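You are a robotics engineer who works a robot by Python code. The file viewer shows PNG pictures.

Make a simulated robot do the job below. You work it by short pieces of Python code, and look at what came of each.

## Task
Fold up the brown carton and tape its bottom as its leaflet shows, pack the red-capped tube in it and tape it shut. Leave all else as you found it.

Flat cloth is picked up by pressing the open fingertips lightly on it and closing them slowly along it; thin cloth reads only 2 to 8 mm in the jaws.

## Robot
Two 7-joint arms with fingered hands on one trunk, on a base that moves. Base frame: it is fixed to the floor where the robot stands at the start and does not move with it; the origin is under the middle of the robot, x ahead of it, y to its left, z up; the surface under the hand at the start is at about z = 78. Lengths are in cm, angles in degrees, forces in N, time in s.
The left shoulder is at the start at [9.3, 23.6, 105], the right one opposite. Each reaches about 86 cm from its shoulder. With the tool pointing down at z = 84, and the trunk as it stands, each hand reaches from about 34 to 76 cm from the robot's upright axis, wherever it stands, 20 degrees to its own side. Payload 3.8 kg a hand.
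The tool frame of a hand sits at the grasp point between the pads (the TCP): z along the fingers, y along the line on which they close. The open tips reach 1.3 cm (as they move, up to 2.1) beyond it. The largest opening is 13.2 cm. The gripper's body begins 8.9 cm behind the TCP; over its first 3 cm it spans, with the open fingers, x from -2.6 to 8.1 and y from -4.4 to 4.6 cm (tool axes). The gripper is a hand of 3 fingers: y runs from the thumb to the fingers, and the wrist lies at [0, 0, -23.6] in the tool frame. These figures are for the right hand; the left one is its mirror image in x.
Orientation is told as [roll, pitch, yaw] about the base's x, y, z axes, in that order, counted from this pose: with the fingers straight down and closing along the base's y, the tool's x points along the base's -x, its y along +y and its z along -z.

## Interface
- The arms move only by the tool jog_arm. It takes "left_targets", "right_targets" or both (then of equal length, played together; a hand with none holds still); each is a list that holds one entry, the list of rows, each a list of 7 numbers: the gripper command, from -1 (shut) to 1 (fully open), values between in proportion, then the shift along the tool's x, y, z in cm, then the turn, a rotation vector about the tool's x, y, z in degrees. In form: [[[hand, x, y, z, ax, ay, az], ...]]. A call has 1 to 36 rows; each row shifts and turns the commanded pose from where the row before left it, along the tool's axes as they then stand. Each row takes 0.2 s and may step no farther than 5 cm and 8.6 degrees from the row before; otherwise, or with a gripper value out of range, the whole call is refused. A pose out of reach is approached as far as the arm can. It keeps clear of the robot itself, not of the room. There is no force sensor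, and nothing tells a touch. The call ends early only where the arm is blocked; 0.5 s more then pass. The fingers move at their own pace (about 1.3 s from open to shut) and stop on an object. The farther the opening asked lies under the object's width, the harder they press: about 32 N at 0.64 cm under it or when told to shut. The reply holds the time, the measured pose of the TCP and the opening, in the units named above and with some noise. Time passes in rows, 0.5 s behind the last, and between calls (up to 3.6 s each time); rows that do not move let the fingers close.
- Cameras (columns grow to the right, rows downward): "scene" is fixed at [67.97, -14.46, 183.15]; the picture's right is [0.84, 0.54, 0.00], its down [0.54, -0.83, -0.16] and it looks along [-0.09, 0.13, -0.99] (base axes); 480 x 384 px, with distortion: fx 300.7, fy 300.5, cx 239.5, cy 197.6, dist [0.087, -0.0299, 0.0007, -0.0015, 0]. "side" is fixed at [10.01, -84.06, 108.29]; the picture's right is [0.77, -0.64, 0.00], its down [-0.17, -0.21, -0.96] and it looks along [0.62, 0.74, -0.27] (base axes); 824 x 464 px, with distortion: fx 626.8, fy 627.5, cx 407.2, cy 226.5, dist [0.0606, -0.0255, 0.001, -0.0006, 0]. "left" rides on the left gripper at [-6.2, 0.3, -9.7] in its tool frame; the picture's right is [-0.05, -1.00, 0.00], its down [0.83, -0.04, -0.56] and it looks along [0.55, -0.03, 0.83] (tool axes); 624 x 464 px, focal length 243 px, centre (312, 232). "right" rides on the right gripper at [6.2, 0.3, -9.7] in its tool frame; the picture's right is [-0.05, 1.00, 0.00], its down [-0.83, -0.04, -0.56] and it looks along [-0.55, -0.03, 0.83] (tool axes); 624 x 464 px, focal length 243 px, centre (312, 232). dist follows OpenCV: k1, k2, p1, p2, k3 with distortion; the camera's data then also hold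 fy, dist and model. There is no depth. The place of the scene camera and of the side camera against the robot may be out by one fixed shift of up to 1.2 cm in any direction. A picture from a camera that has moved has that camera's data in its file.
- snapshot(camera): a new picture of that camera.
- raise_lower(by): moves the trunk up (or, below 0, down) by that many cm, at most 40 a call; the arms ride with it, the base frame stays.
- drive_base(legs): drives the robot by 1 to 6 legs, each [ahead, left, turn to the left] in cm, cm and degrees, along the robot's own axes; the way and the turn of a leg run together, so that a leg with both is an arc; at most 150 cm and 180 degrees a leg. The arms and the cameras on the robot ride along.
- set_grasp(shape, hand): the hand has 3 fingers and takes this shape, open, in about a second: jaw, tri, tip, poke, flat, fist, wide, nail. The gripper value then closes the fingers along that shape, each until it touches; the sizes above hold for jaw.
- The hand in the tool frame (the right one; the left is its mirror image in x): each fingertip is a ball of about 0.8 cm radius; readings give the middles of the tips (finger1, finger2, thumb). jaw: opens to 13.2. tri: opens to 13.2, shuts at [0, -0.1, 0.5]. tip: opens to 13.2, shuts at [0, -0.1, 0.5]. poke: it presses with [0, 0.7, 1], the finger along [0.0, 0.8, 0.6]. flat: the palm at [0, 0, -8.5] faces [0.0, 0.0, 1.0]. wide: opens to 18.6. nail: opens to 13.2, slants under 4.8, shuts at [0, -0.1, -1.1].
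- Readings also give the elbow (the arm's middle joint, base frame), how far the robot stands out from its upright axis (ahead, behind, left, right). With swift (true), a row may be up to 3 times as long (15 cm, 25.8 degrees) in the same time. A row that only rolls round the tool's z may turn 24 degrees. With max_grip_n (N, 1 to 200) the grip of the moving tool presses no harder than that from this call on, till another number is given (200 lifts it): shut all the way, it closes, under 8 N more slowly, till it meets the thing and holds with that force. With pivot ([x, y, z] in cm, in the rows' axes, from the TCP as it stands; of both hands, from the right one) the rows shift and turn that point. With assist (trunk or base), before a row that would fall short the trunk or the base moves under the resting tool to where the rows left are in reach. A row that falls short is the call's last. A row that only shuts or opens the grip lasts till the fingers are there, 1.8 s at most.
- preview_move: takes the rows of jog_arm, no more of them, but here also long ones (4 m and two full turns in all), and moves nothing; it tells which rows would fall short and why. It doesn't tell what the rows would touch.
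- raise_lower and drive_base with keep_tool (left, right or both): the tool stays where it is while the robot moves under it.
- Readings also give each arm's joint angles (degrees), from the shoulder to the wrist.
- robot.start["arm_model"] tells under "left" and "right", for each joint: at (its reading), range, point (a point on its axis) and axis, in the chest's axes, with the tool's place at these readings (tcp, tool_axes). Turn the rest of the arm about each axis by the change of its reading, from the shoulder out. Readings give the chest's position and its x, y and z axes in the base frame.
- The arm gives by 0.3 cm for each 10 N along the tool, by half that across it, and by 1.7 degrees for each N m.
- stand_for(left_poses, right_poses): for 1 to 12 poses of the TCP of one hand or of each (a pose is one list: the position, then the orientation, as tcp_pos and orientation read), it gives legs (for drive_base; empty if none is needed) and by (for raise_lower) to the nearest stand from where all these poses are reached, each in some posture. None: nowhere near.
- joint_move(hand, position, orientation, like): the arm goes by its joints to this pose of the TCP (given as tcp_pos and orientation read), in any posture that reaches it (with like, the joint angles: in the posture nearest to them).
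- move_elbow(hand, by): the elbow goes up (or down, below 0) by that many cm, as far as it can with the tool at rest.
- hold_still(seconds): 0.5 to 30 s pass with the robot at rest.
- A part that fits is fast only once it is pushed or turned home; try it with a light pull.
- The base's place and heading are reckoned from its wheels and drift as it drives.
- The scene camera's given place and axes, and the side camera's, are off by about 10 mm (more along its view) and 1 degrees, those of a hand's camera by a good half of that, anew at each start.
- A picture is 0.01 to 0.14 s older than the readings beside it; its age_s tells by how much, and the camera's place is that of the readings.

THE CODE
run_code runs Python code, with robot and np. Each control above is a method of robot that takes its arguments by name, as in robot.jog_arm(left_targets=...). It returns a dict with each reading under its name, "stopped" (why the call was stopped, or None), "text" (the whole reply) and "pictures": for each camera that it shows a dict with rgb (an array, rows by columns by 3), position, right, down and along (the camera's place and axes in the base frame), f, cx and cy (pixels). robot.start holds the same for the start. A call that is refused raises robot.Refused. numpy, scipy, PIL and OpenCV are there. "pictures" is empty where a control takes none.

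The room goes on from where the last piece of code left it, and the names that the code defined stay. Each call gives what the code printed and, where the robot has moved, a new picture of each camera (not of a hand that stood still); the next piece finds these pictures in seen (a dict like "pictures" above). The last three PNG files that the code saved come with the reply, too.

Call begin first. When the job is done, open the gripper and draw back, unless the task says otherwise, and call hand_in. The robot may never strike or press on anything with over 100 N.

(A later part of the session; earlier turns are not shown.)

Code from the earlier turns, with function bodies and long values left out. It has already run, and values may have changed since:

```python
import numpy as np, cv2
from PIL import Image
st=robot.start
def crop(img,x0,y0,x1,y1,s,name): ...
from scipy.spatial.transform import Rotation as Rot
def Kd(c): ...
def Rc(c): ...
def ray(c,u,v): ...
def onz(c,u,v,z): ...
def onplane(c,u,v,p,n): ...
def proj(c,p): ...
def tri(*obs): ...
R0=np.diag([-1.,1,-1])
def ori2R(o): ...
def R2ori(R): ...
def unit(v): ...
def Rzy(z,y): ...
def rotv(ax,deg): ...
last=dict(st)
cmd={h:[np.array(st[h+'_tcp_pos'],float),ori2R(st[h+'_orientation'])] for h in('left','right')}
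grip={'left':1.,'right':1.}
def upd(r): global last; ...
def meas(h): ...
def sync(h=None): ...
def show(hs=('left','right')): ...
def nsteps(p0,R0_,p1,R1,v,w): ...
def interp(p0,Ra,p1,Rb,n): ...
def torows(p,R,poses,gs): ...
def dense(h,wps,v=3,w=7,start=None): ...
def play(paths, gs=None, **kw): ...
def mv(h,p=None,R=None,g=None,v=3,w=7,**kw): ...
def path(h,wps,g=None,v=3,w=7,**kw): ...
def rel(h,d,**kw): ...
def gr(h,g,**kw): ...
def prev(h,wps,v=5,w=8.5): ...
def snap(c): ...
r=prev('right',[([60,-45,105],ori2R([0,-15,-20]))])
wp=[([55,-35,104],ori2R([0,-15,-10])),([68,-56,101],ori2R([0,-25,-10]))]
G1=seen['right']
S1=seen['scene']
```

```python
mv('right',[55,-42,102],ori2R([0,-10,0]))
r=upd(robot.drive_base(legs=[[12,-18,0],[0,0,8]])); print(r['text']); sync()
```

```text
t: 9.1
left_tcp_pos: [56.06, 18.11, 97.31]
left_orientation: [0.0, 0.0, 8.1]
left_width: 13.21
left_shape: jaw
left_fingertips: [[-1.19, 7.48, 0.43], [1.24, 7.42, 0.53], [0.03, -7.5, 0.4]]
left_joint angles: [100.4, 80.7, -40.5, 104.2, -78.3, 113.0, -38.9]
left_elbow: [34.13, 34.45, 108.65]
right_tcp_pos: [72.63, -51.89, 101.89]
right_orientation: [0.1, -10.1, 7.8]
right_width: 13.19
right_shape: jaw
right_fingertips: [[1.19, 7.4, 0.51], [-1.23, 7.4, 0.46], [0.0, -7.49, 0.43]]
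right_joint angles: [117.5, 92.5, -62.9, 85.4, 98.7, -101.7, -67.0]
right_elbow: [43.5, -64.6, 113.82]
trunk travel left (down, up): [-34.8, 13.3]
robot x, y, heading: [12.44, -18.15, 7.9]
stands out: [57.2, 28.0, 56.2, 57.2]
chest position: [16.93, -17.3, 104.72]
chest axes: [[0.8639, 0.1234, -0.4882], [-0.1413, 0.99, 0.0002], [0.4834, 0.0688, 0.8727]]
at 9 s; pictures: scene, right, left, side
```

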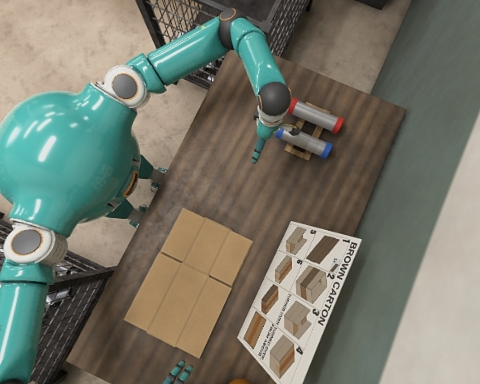

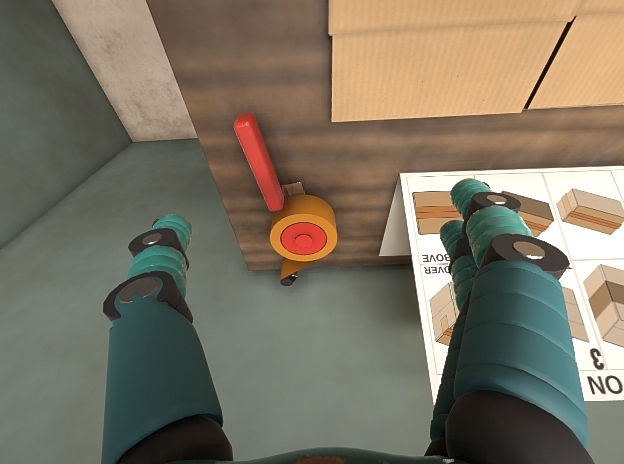

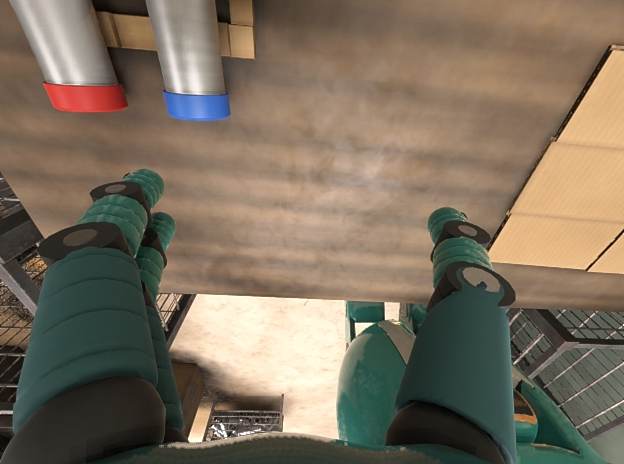

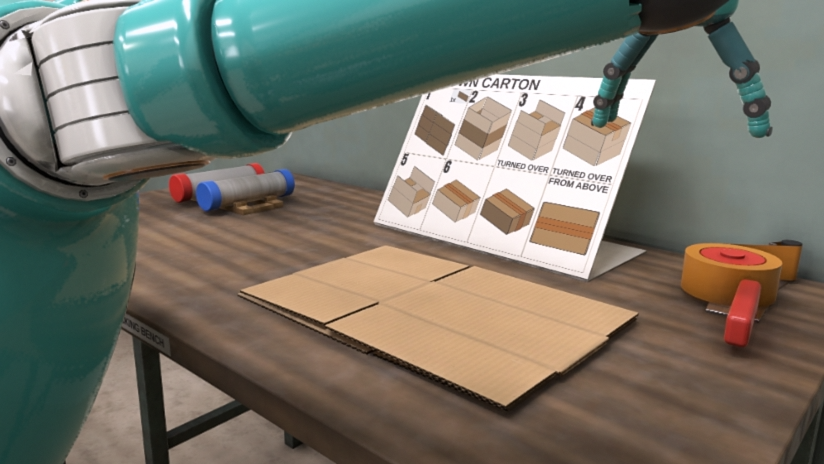

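```python
from scipy.optimize import least_squares
AM=st['arm_model']
def chest():
    return np.array(last['chest position'],float),np.array(last['chest axes'],float).T
def fk(h,q,ch=None,full=False):
    m=AM[h]; cp,cR=ch or chest()
    R=np.eye(3);t=np.zeros(3);pts=[]
    for i in range(7):
        a=np.array(m['axis'][i]);a=a/np.linalg.norm(a);p=np.array(m['point'][i])
        pts.append(cp+cR@(R@p+t))
        Ri=Rot.from_rotvec(a*np.radians(q[i]-m['at'][i])).as_matrix()
        t=t+R@(p-Ri@p);R=R@Ri
    P_=cp+cR@(R@np.array(m['tcp'])+t);RR=cR@R@np.array(m['tool_axes']).T
    return (P_,RR,pts) if full else (P_,RR)
for h in('left','right'):
    p,R=fk(h,last[h+'_joint angles']);print(p,R2ori(R),meas(h)[0])
def ik(h,p,R,q0=None,ch=None,margin=2):
    m=AM[h];rg=np.array(m['range']);q0=np.array(last[h+'_joint angles'] if q0 is None else q0,float)
    lo,hi=rg[:,0]+margin,rg[:,1]-margin;q0=np.clip(q0,lo+.01,hi-.01);p=np.array(p,float)
    def f(q):
        a,b=fk(h,q,ch);return np.r_[a-p,Rot.from_matrix(b@R.T).as_rotvec()*30,(q-q0)*0.003]
    s=least_squares(f,q0,bounds=(lo,hi),max_nfev=60)
    return s.x,float(np.linalg.norm(s.fun[:6]))
def camlook(h,campos,along,down_hint):
    # tool pose so that the hand camera stands at campos
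    sx=1 if h=='right' else -1
    al=unit([-0.5548*sx,-0.0286,0.8315]);rt=unit([-0.0524,0.9986*sx,0]);rt=unit(rt-al*np.dot(rt,al));dn=np.cross(al,rt)
    A=unit(along);Dn=np.array(down_hint,float);Dn=unit(Dn-A*np.dot(A,Dn));Rt=np.cross(Dn,A)
    R=np.column_stack([Rt,Dn,A])@np.column_stack([rt,dn,al]).T
    return np.array(campos,float)-R@np.array([6.2*sx,0.3,-9.7]),R
G2=seen['right']
for dh in ([0,1,0],[0,-1,0],[-1,0,0],[-1,1,0],[-1,-1,0]):
    p,R=camlook('right',[93,-57,106],[0,0,-1],dh);print(dh,p,R2ori(R),ik('right',p,R))
```

```text
[56.12 18.07 97.27] [-0.04  0.07  8.07] [56.06 18.11 97.31]
[ 72.63 -51.98 101.99] [ -0.02 -10.12   7.92] [ 72.63 -51.89 101.89]
[0, 1, 0] [ 92.98 -57.23  94.49] [ 1.97 33.7  93.59] (array([ 128.28,   51.23, -114.73,   30.66,   89.51,  -86.9 , -170.  ]), 6.086456658907491)
[0, -1, 0] [ 93.02 -56.77  94.49] [  1.97  33.7  -86.41] (array([114.84,  63.55, -69.46,  10.8 , 117.49, -95.24, -14.37]), 10.089257417719208)
[-1, 0, 0] [ 93.23 -57.02  94.49] [   1.97   33.7  -176.41] (array([ 141.1 ,   80.15, -145.  ,   80.73,   33.95,  -10.99, -170.  ]), 13.701206533271325)
[-1, 1, 0] [ 93.15 -57.17  94.49] [  1.97  33.7  138.59] (array([ 148.64,   65.35, -145.  ,   76.19,   81.61,  -51.79, -170.  ]), 8.53860305805359)
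[-1, -1, 0] [ 93.17 -56.85  94.49] [   1.97   33.7  -131.41] (array([115.07,  63.33, -68.86,  10.91, 114.27, -80.07,  24.04]), 2.290286645932018)
at 9 s; pictures: none, as the robot has not moved
```

```python
p,R=camlook('right',[88,-56,108],[0.2,0,-1],[-1,-0.8,0]);print(p,R2ori(R),R[:,2],ik('right',p,R))
Rm=Rzy([0.4,0,-1],[1,0.3,0])
wp=[([78,-55,102],Rm),(p,R)]
r=prev('right',wp)
if 'every row is in reach' in r['text']:
    path('right',wp); show(['right'])
```

```text
[ 90.44 -55.87  96.75] [  12.23   41.59 -130.91] [ 0.58  0.35 -0.73] (array([105.12,  84.78, -66.36,  54.41, 115.65, -60.11,  44.75]), 0.0037520178882448595)
every row is in reach
right fingertips at the last pose, as now bent (base frame): [[96.1, -60.5, 98.5], [94.9, -61.9, 96.9], [85.8, -50.1, 95.4]]
right [ 90.34 -55.91  96.88] [  12.2   41.6 -131. ] w 13.19 err [-0.1  -0.04  0.13] 0.1 J [102.6, 84.3, -61.1, 54.4, 112.8, -61.6, 45.5] elb [46.95, -63.2, 109.18]
t 14.1 stopped None base [12.44, -18.15, 7.9] chest [16.87, -17.2, 104.71]
at 14 s; pictures: scene, right, side
```

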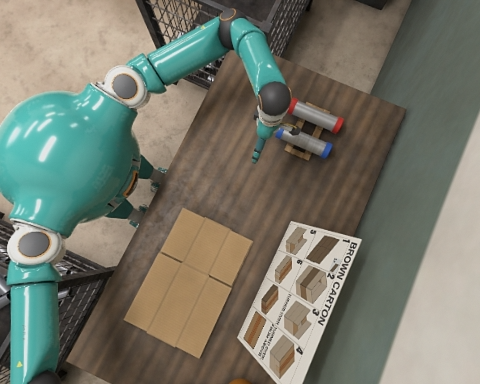

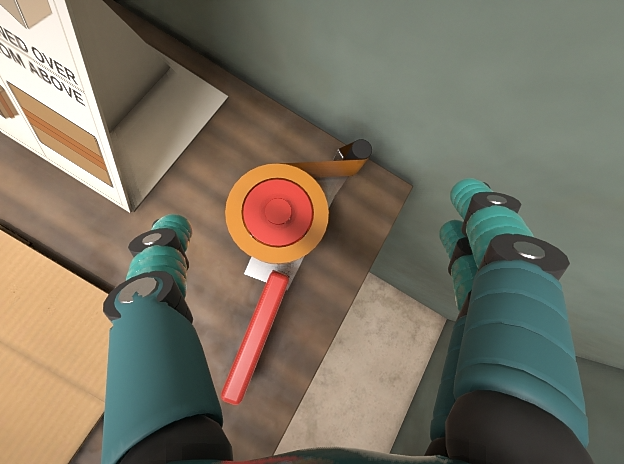

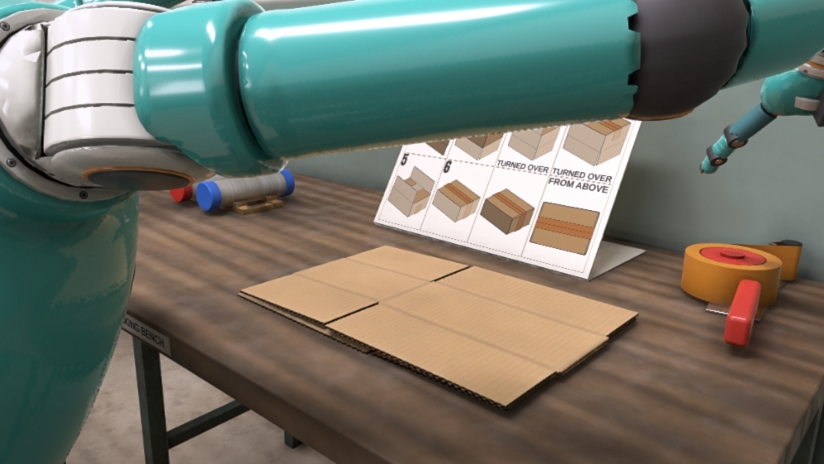

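```python
G3=seen['right']
crop(G3['rgb'],200,120,400,420,4.5,'a.png')
print('wall',onz(G3,412,187,78),onz(G3,250,80,78))
p,R=camlook('right',[94,-54,103],[0.15,-0.1,-1],[-1,0.1,0]);print(p,R2ori(R),R[:,2],ik('right',p,R))
r=prev('right',[(p,R)])
```

```text
wall [107.86 -62.78  78.  ] [104.91 -36.44  78.  ]
[ 95.92 -55.17  91.71] [   9.25   42.16 -177.25] [ 0.67 -0.13 -0.73] (array([105.3 ,  73.92, -68.79,  59.55,  69.77, -56.  , 116.16]), 0.004374864723942887)
every row is in reach
right fingertips at the last pose, as now bent (base frame): [[96.7, -62.5, 93.1], [94.9, -62.6, 91.5], [96.6, -47.7, 90.6]]
at 14 s; pictures: scene, side, a.png
```

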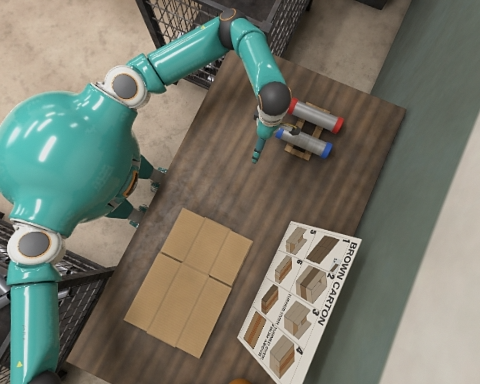

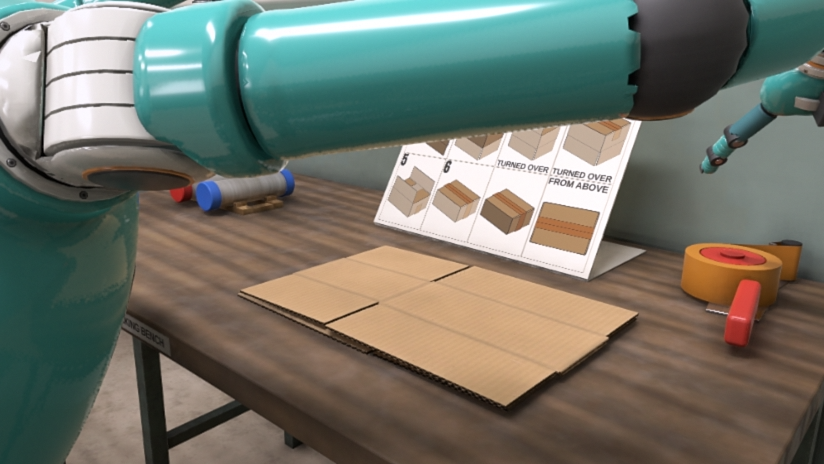

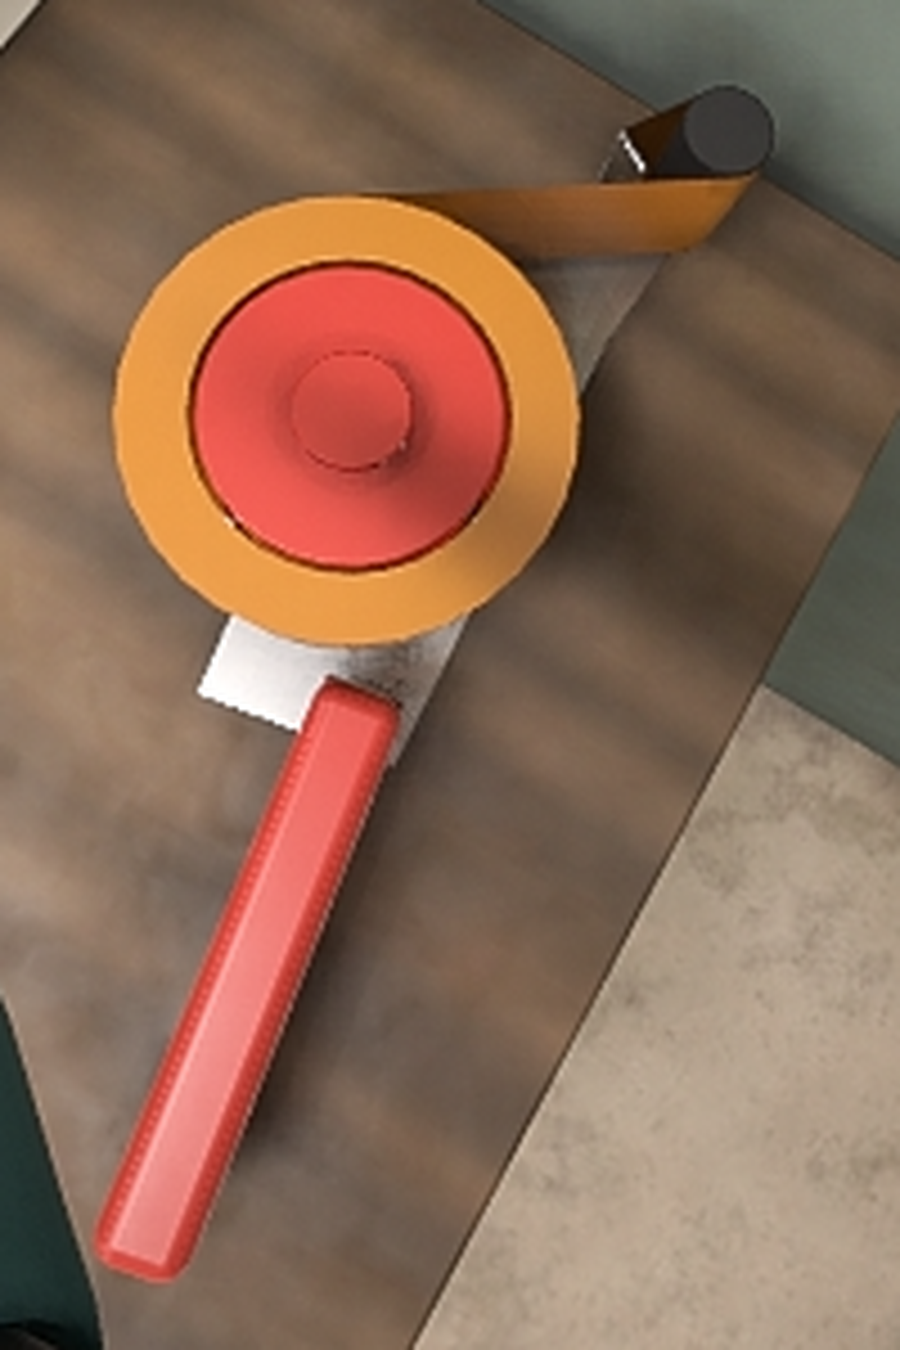

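```python
p,R=camlook('right',[95.5,-55,101],[0.05,-0.05,-1],[-1,0.0,0]);print(p,R2ori(R),R[:,2],ik('right',p,R))
r=prev('right',[(p,R)])
if 'every row is in reach' in r['text']:
    mv('right',p,R,v=2); show(['right'])
    G4=snap('right'); crop(G4['rgb'],220,100,420,380,4.5,'a.png')
```

```text
[ 96.3  -55.59  89.53] [   5.74   36.31 -174.17] [ 0.6  -0.04 -0.8 ] (array([108.28,  69.83, -73.98,  46.24,  85.61, -55.78,  98.37]), 0.0029834941276745503)
every row is in reach
right fingertips at the last pose, as now bent (base frame): [[97.8, -62.8, 90.6], [95.9, -63.0, 89.1], [96.2, -48.1, 88.7]]
right [ 96.1  -55.57  89.48] [   5.9   36.1 -173.9] w 13.19 err [-0.2   0.02 -0.05] 0.3 J [108.3, 70.1, -74.4, 47.0, 85.8, -55.9, 98.6] elb [52.2, -56.96, 107.51]
t 15.9 stopped None base [12.43, -18.15, 7.9] chest [16.78, -17.17, 104.62]
at 16 s; pictures: scene, right, side, a.png
```

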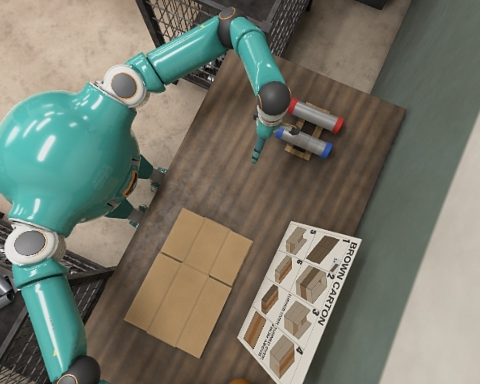

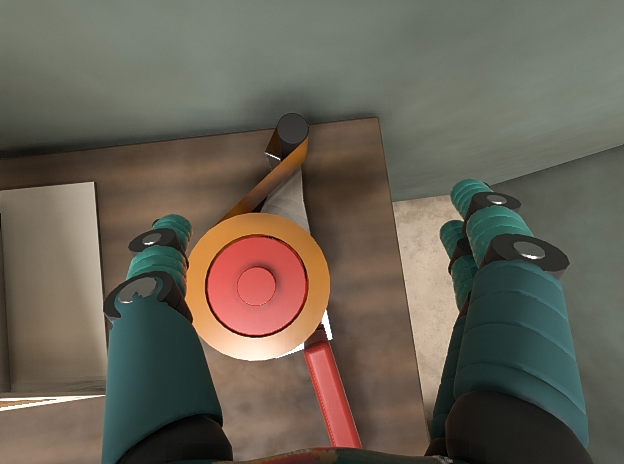

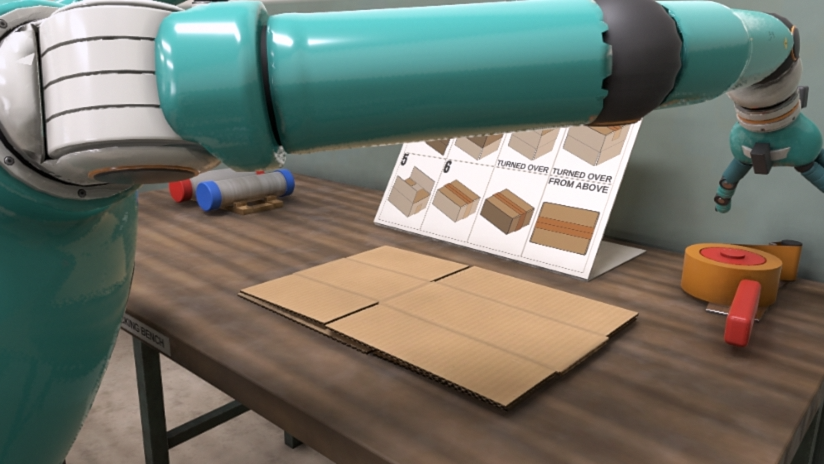

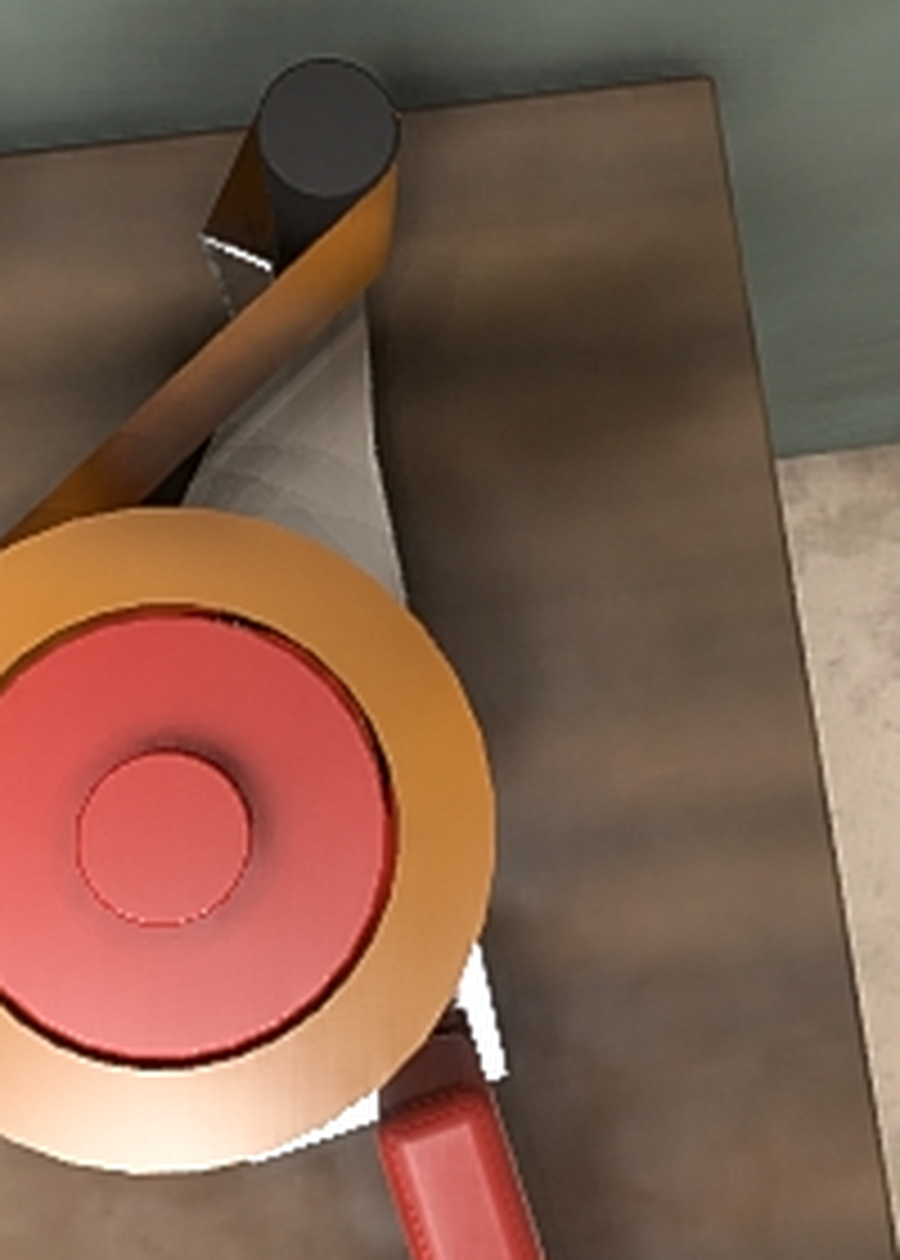

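```python
def c3(u,v): return (G3,200+u/4.5-0.5,120+v/4.5-0.5)
def c4(u,v): return (G4,220+u/4.5-0.5,100+v/4.5-0.5)
print('roller top',tri(c3(728,131),c4(328,127)), tri(c3(728,131),c4(328,127),(G2,287,282)))
print('knob',tri(c3(351,410),c4(163,837)))
print('blade tip',tri(c3(623,131),c4(203,237)))
print('blade root',tri(c3(646,172),c4(272,269)))
print('plate corner',tri(c3(391,768),c4(507,1077)))
print('table corner',tri((G3,412,187),c4(713,76)))
print('handle front',tri(c3(362,697),c4(432,1115)))
print('handle end',tri(c3(140,1258),(G2,245,124)))
def ortho(c,z,x0,x1,y0,y1,s,name,grid=1):
    xs=np.arange(x1,x0,-1/s);ys=np.arange(y1,y0,-1/s)
    X,Y=np.meshgrid(xs,ys,indexing='ij');pp=np.stack([X,Y,np.full_like(X,z)],-1).reshape(-1,3)
    q=(pp-np.array(c['position']))@Rc(c).T;K,d=Kd(c);a=q[:,0]/q[:,2];b=q[:,1]/q[:,2];r2=a*a+b*b
    f=1+d[0]*r2+d[1]*r2*r2;a2=a*f+2*d[2]*a*b+d[3]*(r2+2*a*a);b2=b*f+d[2]*(r2+2*b*b)+2*d[3]*a*b
    u=(K[0,0]*a2+K[0,2]).reshape(X.shape).astype(np.float32);v=(K[1,1]*b2+K[1,2]).reshape(X.shape).astype(np.float32)
    im=cv2.remap(np.ascontiguousarray(c['rgb']).astype(np.uint8),u,v,cv2.INTER_CUBIC)
    if grid:
        ov=im.copy()
        for x in range(int(np.ceil(x0)),int(x1)+1):
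            if x%grid==0: cv2.line(ov,(0,int((x1-x)*s)),(im.shape[1],int((x1-x)*s)),(0,255,255),1); cv2.putText(im,str(x),(2,int((x1-x)*s)),0,0.4,(255,255,0),1)
        for y in range(int(np.ceil(y0)),int(y1)+1):
            if y%grid==0: cv2.line(ov,(int((y1-y)*s),0),(int((y1-y)*s),im.shape[0]),(0,255,255),1); cv2.putText(im,str(y),(int((y1-y)*s),12),0,0.4,(255,255,0),1)
        im=cv2.addWeighted(im,0.75,ov,0.25,0)
    Image.fromarray(im).save(name)
ortho(G3,83.2,70,107,-66,-46,32,'a.png',2);ortho(G4,83.2,84,107,-62,-46,50,'b.png',1)
```

```text
roller top (array([103.49, -54.38,  84.19]), [0.04, 0.04]) (array([103.89, -54.16,  83.51]), [0.22, 0.18, 0.38])
knob (array([ 92.35, -51.86,  83.65]), [0.02, 0.02])
blade tip (array([101.58, -52.49,  84.45]), [0.03, 0.03])
blade root (array([101.08, -53.55,  84.54]), [0.03, 0.03])
plate corner (array([ 86.5 , -58.01,  78.27]), [0.04, 0.04])
table corner (array([108.51, -62.96,  76.9 ]), [0.09, 0.09])
handle front (array([ 87.52, -56.19,  82.46]), [0.04, 0.04])
handle end (array([ 75.6 , -59.62,  81.88]), [0.49, 0.49])
at 16 s; pictures: a.png, b.png
```

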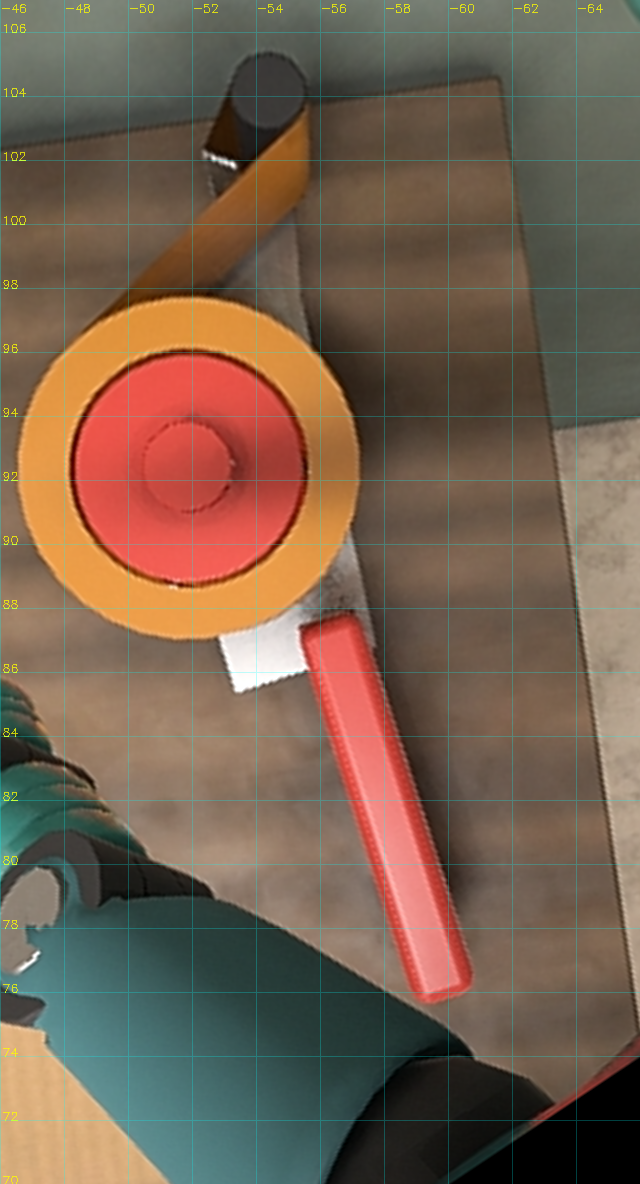

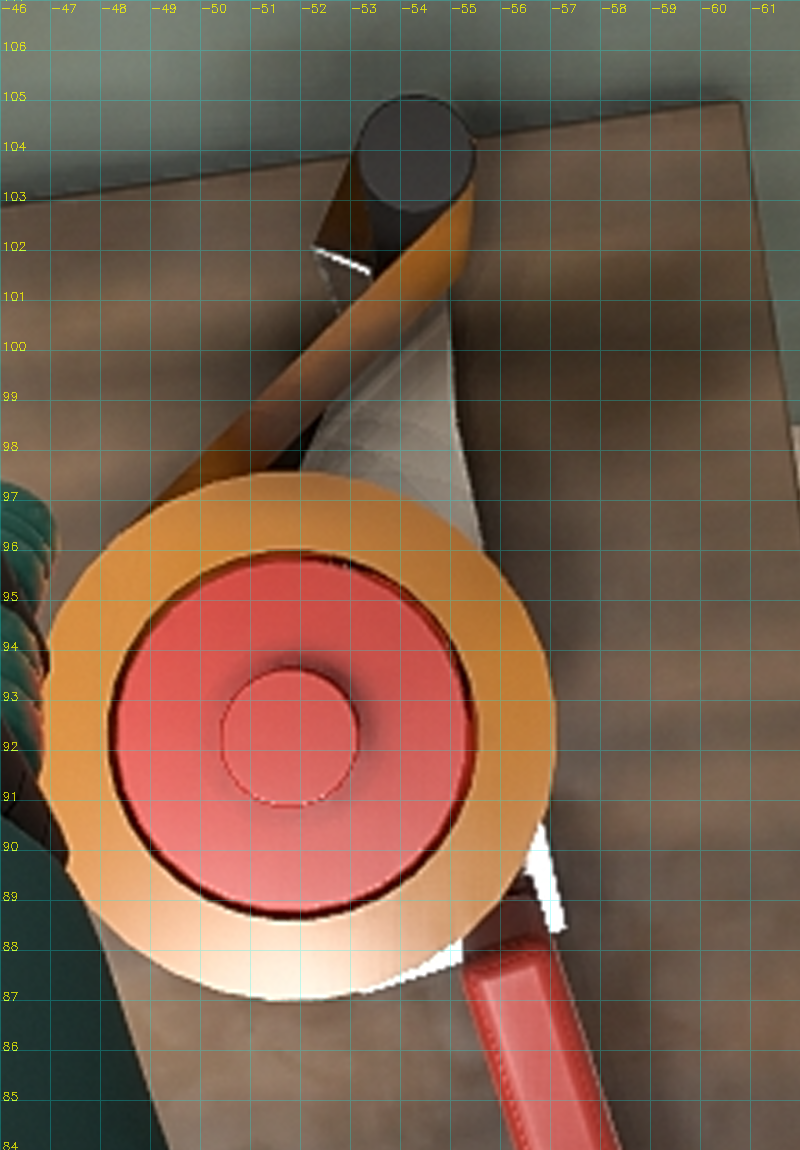

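```python
WO=np.array([12.44,-18.15,0]);WR=rotv([0,0,1],7.9)
def toW(p): return (np.array(p,float)-WO)@WR
def toB(p): return WR@np.array(p,float)+WO
def camW(c):
    d=dict(c);d['position']=toW(c['position'])
    for k in('right','down','along'): d[k]=np.array(c[k],float)@WR
    return d
def meas(h): return toW(last[h+'_tcp_pos']),WR.T@ori2R(last[h+'_orientation'])
def chest(): return toW(last['chest position']),WR.T@np.array(last['chest axes'],float).T
def show(hs=('left','right')):
    for h in hs:
        p,R=meas(h)
        print(h,p,'ori',R2ori(R).round(1),'w',last[h+'_width'],'err',p-cmd[h][0],round(np.degrees(Rot.from_matrix(R@cmd[h][1].T).magnitude()),1),'J',[round(x) for x in last[h+'_joint angles']],'elb',toW(last[h+'_elbow']).round(0))
    print('t',last['t'],'stopped',last['stopped'],'base',last['robot x, y, heading'],'chest',chest()[0])
for h in cmd: cmd[h]=[toW(cmd[h][0]),WR.T@cmd[h][1]]
def rawsnap(c):
    r=robot.snapshot(camera=c); d=camW(r['pictures'][c]); d['name']=c
    if c in('left','right'): d['tool']=meas(c)
    return d
snap=rawsnap
def go(h,wps,**kw):
    r=robot.preview_move(**{h+'_targets':[torows(*cmd[h],*( (lambda ps:(ps,[grip[h]]*len(ps)))(dense(h,wps,5,8.5) if len(dense(h,wps,5,8.5))<=36 else dense(h,wps,15,25))))]})
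    if 'every row is in reach' in r['text']: return path(h,wps,**kw)
    print('NOT MOVED',r['text']); return False
V=[]
go('right',[([72,-45,102],None)])
p,R=camlook('right',[46,-22,112],[0,0,-1],[-1,0,0]);go('right',[(p,R)]);V.append(snap('right'))
show()
```

```text
left [48.27 29.87 97.31] ori [0.  0.  0.2] w 13.21 err [ 0.08 -0.05  0.  ] 0.0 J [100, 81, -40, 104, -78, 113, -39] elb [ 29.  49. 108.]
right [ 46.26 -22.06 100.56] ori [   2.3   33.6 -176.4] w 13.19 err [ 0.03 -0.04  0.07] 0.3 J [128, 93, -67, 138, 88, -87, 163] elb [ 24. -50. 116.]
t 20.3 stopped None base [12.44, -18.15, 7.9] chest [  4.53   0.26 104.8 ]
at 20 s; pictures: scene, right, side
```

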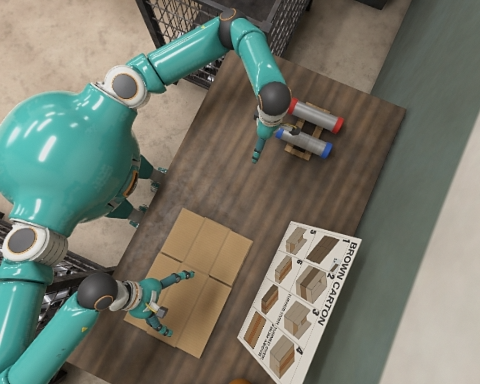

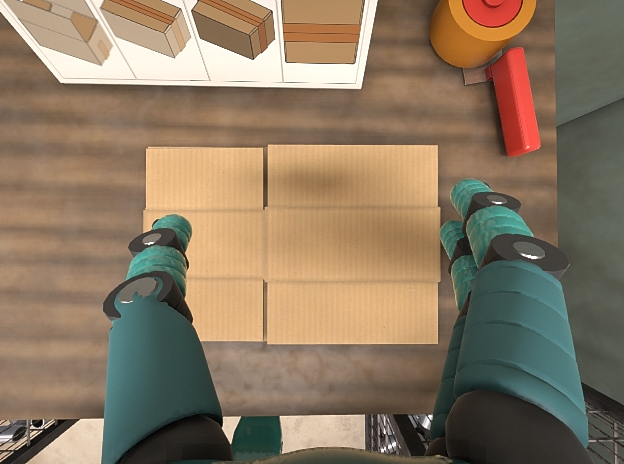

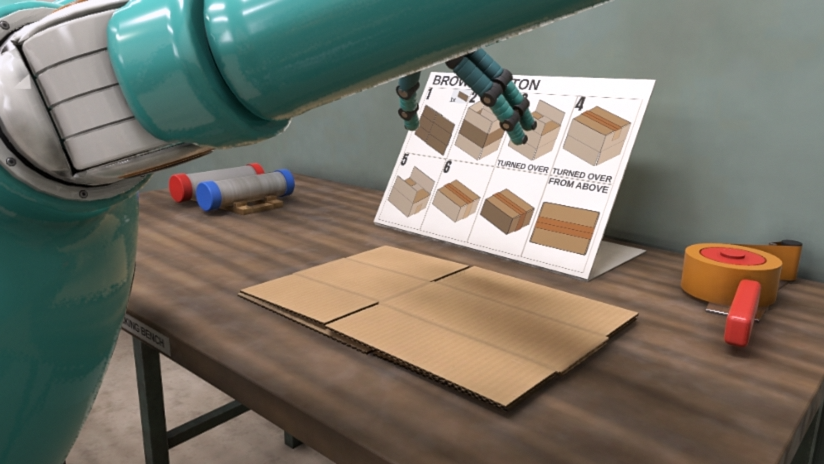

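```python
ortho(V[0],78.8,26,62,-44,6,26,'a.png',2)
p,R=camlook('right',[52,-10,103],[1,0,-0.6],[0,0,-1]);print(p,R2ori(R),ik('right',p,R))
if go('right',[(p,R)]):
    V.append(snap('right')); crop(V[-1]['rgb'],60,20,560,340,3,'b.png')
show(['right'])
```

```text
[ 61.99 -10.02  97.27] [133.    85.92 -47.05] (array([ 83.16,  52.24, -60.06, 126.3 , -21.36, -88.22, 170.  ]), 0.005373870912267356)
right [ 61.88 -10.01  97.24] ori [128.9  86.  -51.4] w 13.19 err [-0.11  0.01 -0.03] 0.4 J [81, 51, -57, 126, -22, -88, 167] elb [ 34. -39.  92.]
t 22.6 stopped None base [12.44, -18.15, 7.9] chest [  4.64   0.18 104.82]
at 23 s; pictures: scene, right, side, a.png, b.png
```

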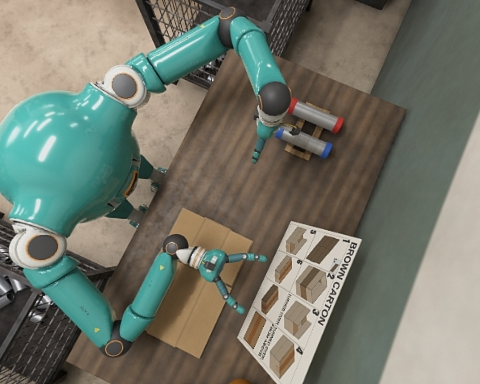

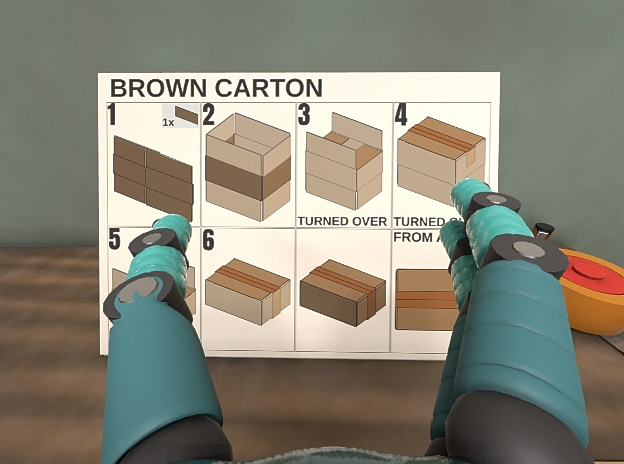

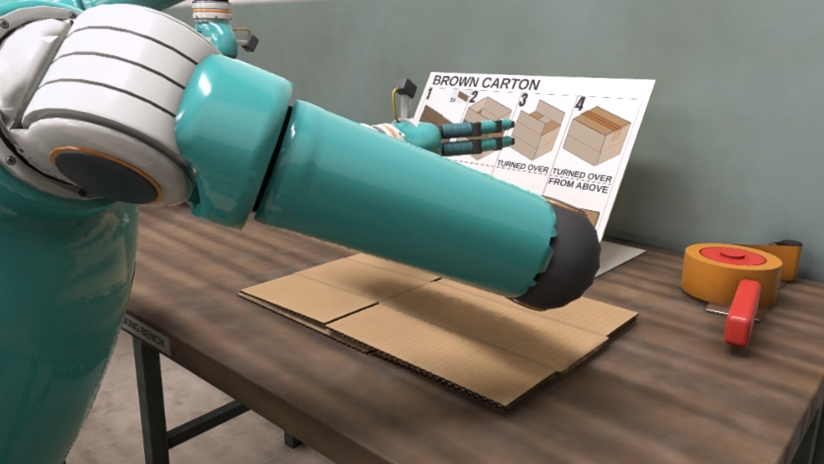

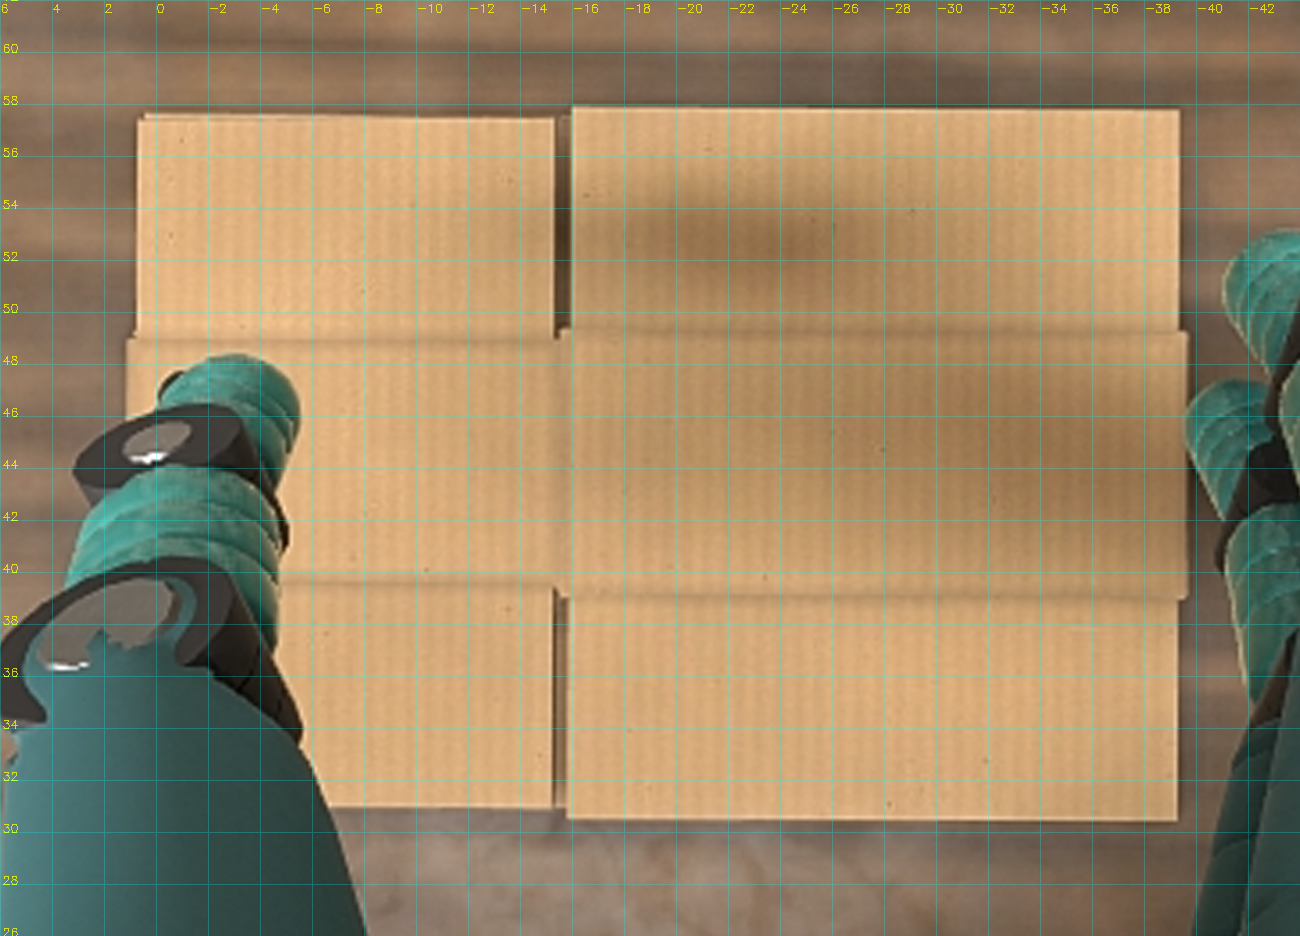

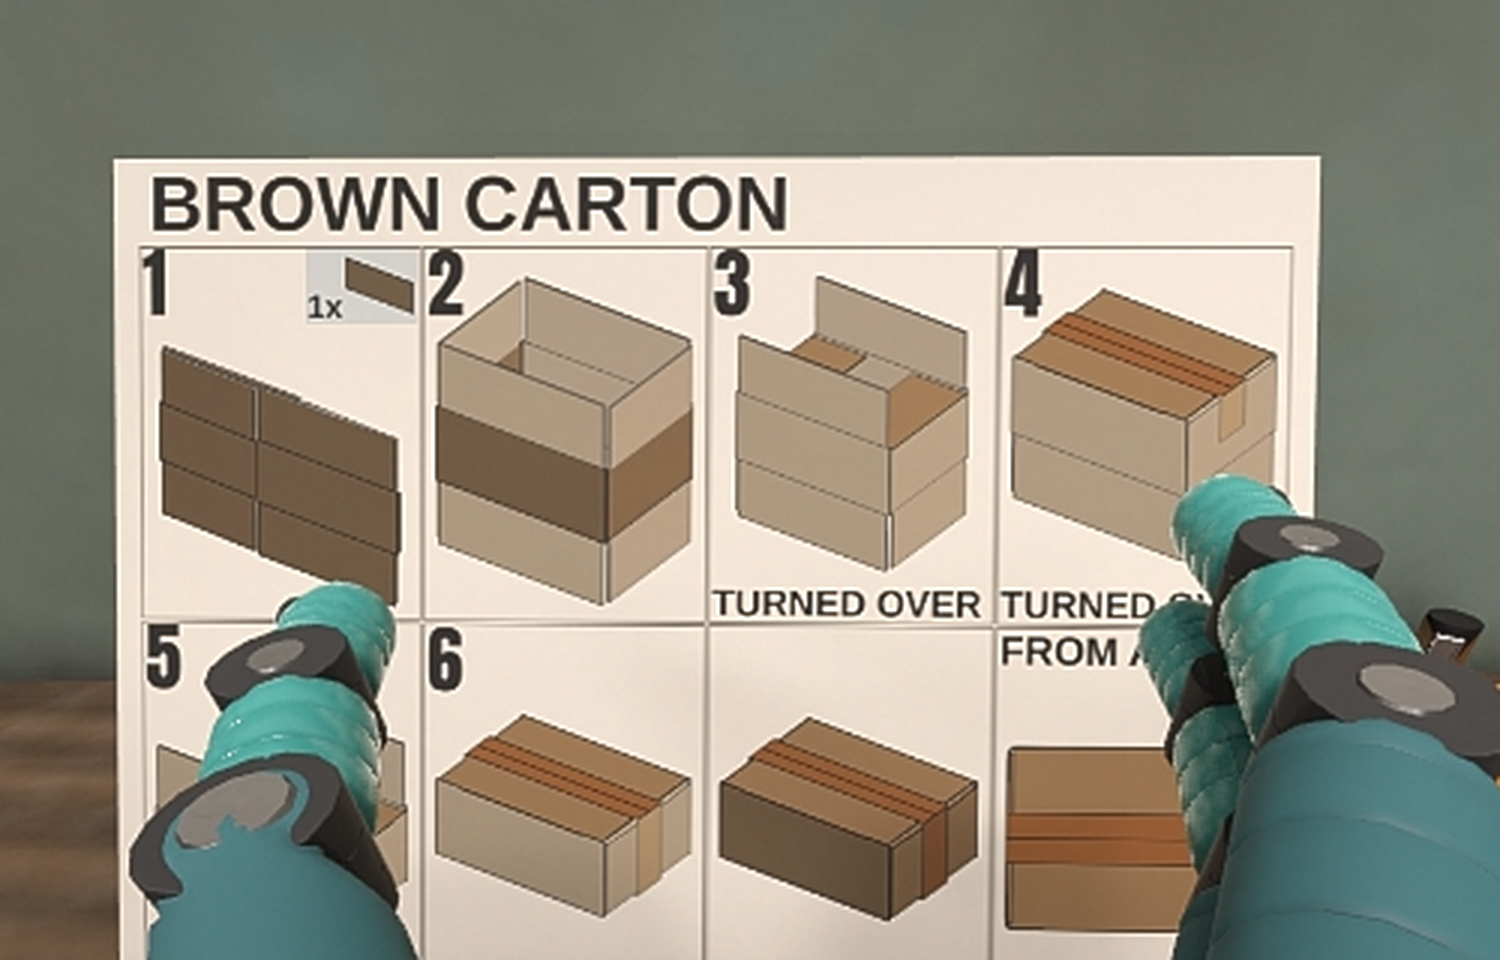

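```python
p,R=camlook('right',[40,-25,112],[0.6,0.2,-1],[-1,0.8,0]);print(p,R2ori(R),ik('right',p,R))
go('right',[(p,R)]);V.append(snap('right'));show(['right'])
p,R=camlook('right',[42,-38,104],[0.5,0.7,-1],[0,1,0]);print(p,R2ori(R),ik('right',p,R))
go('right',[(p,R)]);V.append(snap('right'));show(['right'])
p,R=camlook('right',[28,-24,98],[1,0.1,-0.9],[1,0,0]);print(p,R2ori(R),ik('right',p,R))
def mont(cs,name,s=1,cols=2):
    ims=[np.asarray(c['rgb'] if isinstance(c,dict) else c).astype(np.uint8) for c in cs]
    h=max(i.shape[0] for i in ims);w=max(i.shape[1] for i in ims);rows=(len(ims)+cols-1)//cols
    M=np.zeros((h*rows,w*cols,3),np.uint8)
    for k,i in enumerate(ims): M[k//cols*h:k//cols*h+i.shape[0],k%cols*w:k%cols*w+i.shape[1]]=i
    Image.fromarray(M).resize((int(M.shape[1]*s),int(M.shape[0]*s)),Image.LANCZOS).save(name)
mont(V[2:4],'a.png')
```

```text
[ 45.98 -23.23 102.32] [-37.71  44.93 114.83] (array([  63.51,   54.99,    4.9 ,  142.  ,   35.7 , -113.  ,  170.  ]), 10.687026363686703)
NOT MOVED right hand would fall short: row 5, 6, 7 (row 5: joint 4 at its end (1 is at the shoulder); short by 2.8 cm and 8.0 degrees; another posture of the arm reaches the last pose; with assist the robot looks for a place from which the rows are in reach)
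right fingertips at the last pose, as now bent (base frame): [[58.8, -41.5, 99.8], [57.9, -40.1, 98.1], [64.7, -29.0, 105.5]]
right [ 61.88 -10.01  97.24] ori [128.9  86.  -51.4] w 13.19 err [-0.11  0.01 -0.03] 0.4 J [81, 51, -57, 126, -22, -88, 167] elb [ 34. -39.  92.]
t 22.6 stopped None base [12.44, -18.15, 7.9] chest [  4.64   0.18 104.82]
[ 46.4  -32.08  95.15] [-26.5    2.85  91.92] (array([  45.2 ,   20.21,   31.57,  139.31,   22.36, -113.  ,  170.  ]), 15.139850371297372)
STOPPED: stopped in row 6 (right hand): the arm was blocked; the commanded pose is now the measured one
t: 25.0
left_tcp_pos: [56.02, 18.19, 97.48]
left_orientation: [0.0, 0.0, 8.2]
left_width: 13.21
left_shape: jaw
left_fingertips: [[-1.19, 7.48, 0.43], [1.24, 7.42, 0.53], [0.03, -7.5, 0.4]]
left_joint angles: [100.5, 80.8, -40.7, 104.1, -78.3, 113.0, -38.9]
left_elbow: [34.34, 34.57, 109.13]
right_tcp_pos: [72.15, -25.98, 97.61]
right_orientation: [-53.9, 70.5, 121.5]
right_width: 13.19
right_shape: jaw
right_fingertips: [[1.19, 7.4, 0.51], [-1.23, 7.4, 0.46], [0.0, -7.49, 0.43]]
right_joint angles: [70.1, 40.0, -33.2, 135.1, -14.2, -105.0, 162.4]
right_elbow: [49.45, -49.71, 85.6]
right joint
right [ 58.07 -15.96  97.61] ori [-53.9  70.5 113.6] w 13.19 err [0. 0. 0.] 0.0 J [70, 40, -33, 135, -14, -105, 162] elb [ 32. -36.  86.]
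t 25.0 stopped stopped in row 6 (right hand): the arm was blocked; the commanded pose is now the measured one base [12.44, -18.15, 7.9] chest [  4.63   0.2  104.84]
[ 36.38 -23.11  90.15] [  5.76 -14.32   1.48] (array([ 132.13,  -19.82,   89.31,  142.  ,  -95.46, -113.  ,  170.  ]), 4.770867337386538)
at 25 s; pictures: scene, right, side, a.png
```

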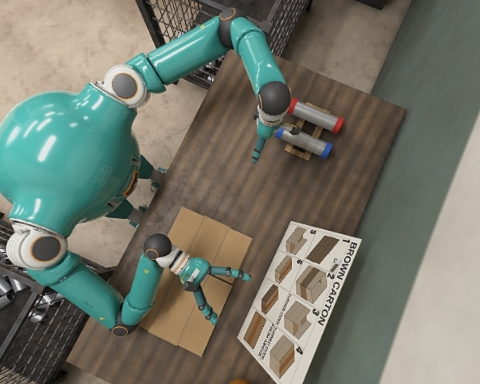

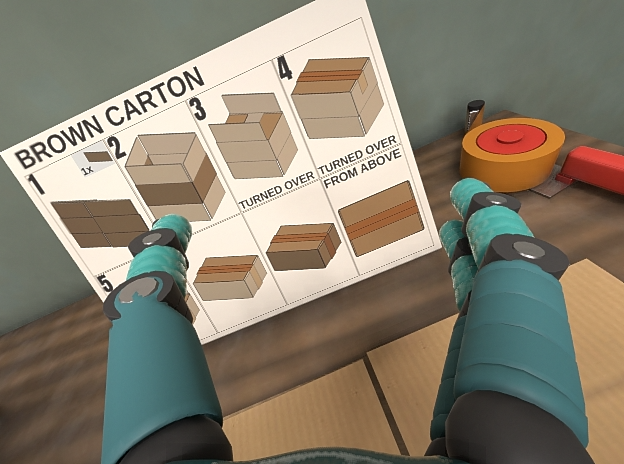

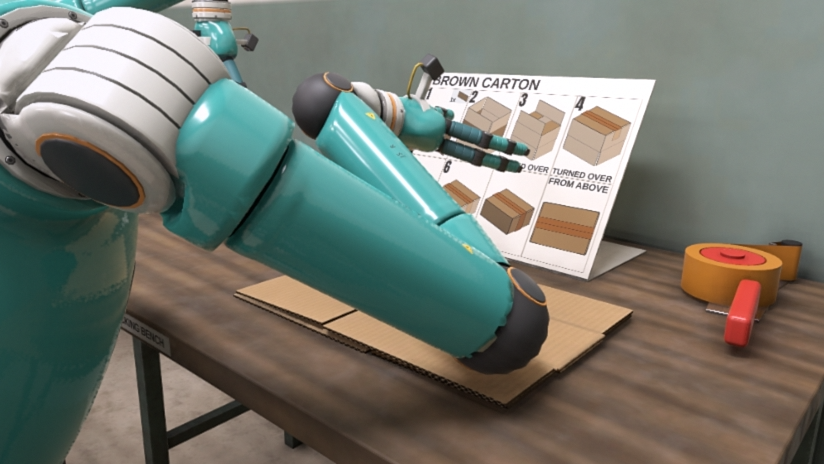

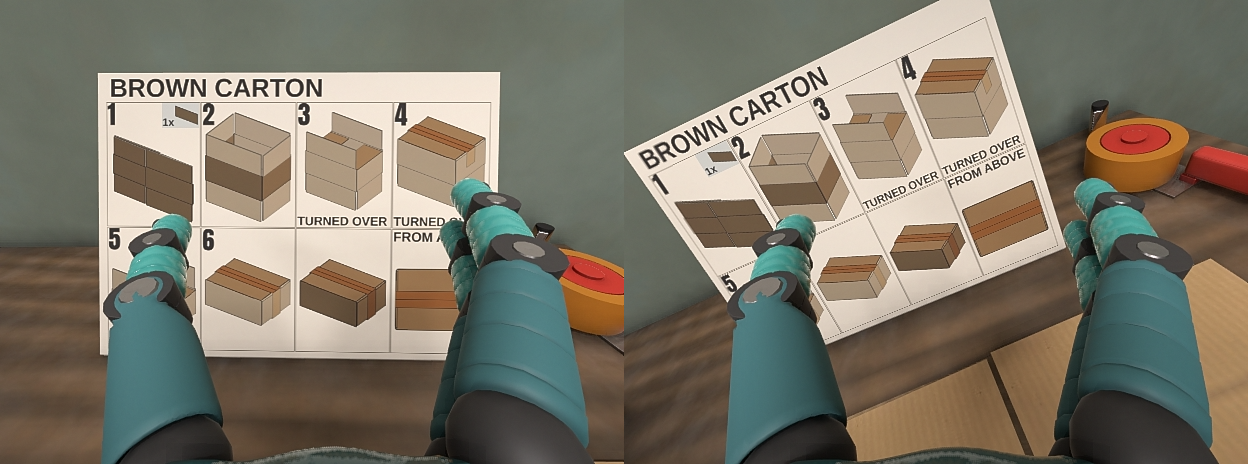

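```python
r=upd(robot.raise_lower(by=8)); sync(); show()
r=upd(robot.move_elbow(hand='right',by=20)); sync('right'); show(['right'])
print(last['trunk travel left (down, up)'],last['chest axes'])
```

```text
left [48.3  29.9  98.35] ori [ 0.  -0.2  0.3] w 13.21 err [0. 0. 0.] 0.0 J [100, 80, -40, 104, -79, 114, -39] elb [ 29.  49. 109.]
right [ 58.02 -16.1   99.09] ori [-56.1  70.6 111.7] w 13.19 err [0. 0. 0.] 0.0 J [69, 38, -30, 135, -15, -104, 158] elb [ 32. -36.  86.]
t 26.6 stopped the arm was blocked; the commanded pose is now the measured one base [12.45, -18.15, 8.0] chest [  4.49   0.46 105.24]
right [ 58.07 -16.14  99.31] ori [-56.5  70.8 111.2] w 13.19 err [0. 0. 0.] 0.0 J [76, 48, -40, 136, -8, -107, 172] elb [ 34. -39.  91.]
t 27.4 stopped None base [12.44, -18.15, 7.9] chest [  4.48   0.43 105.28]
[-35.3, 12.9] [[0.8674, 0.1241, -0.4818], [-0.1416, 0.9899, 0.0], [0.477, 0.0682, 0.8763]]
at 27 s; pictures: scene, right, left, side
```

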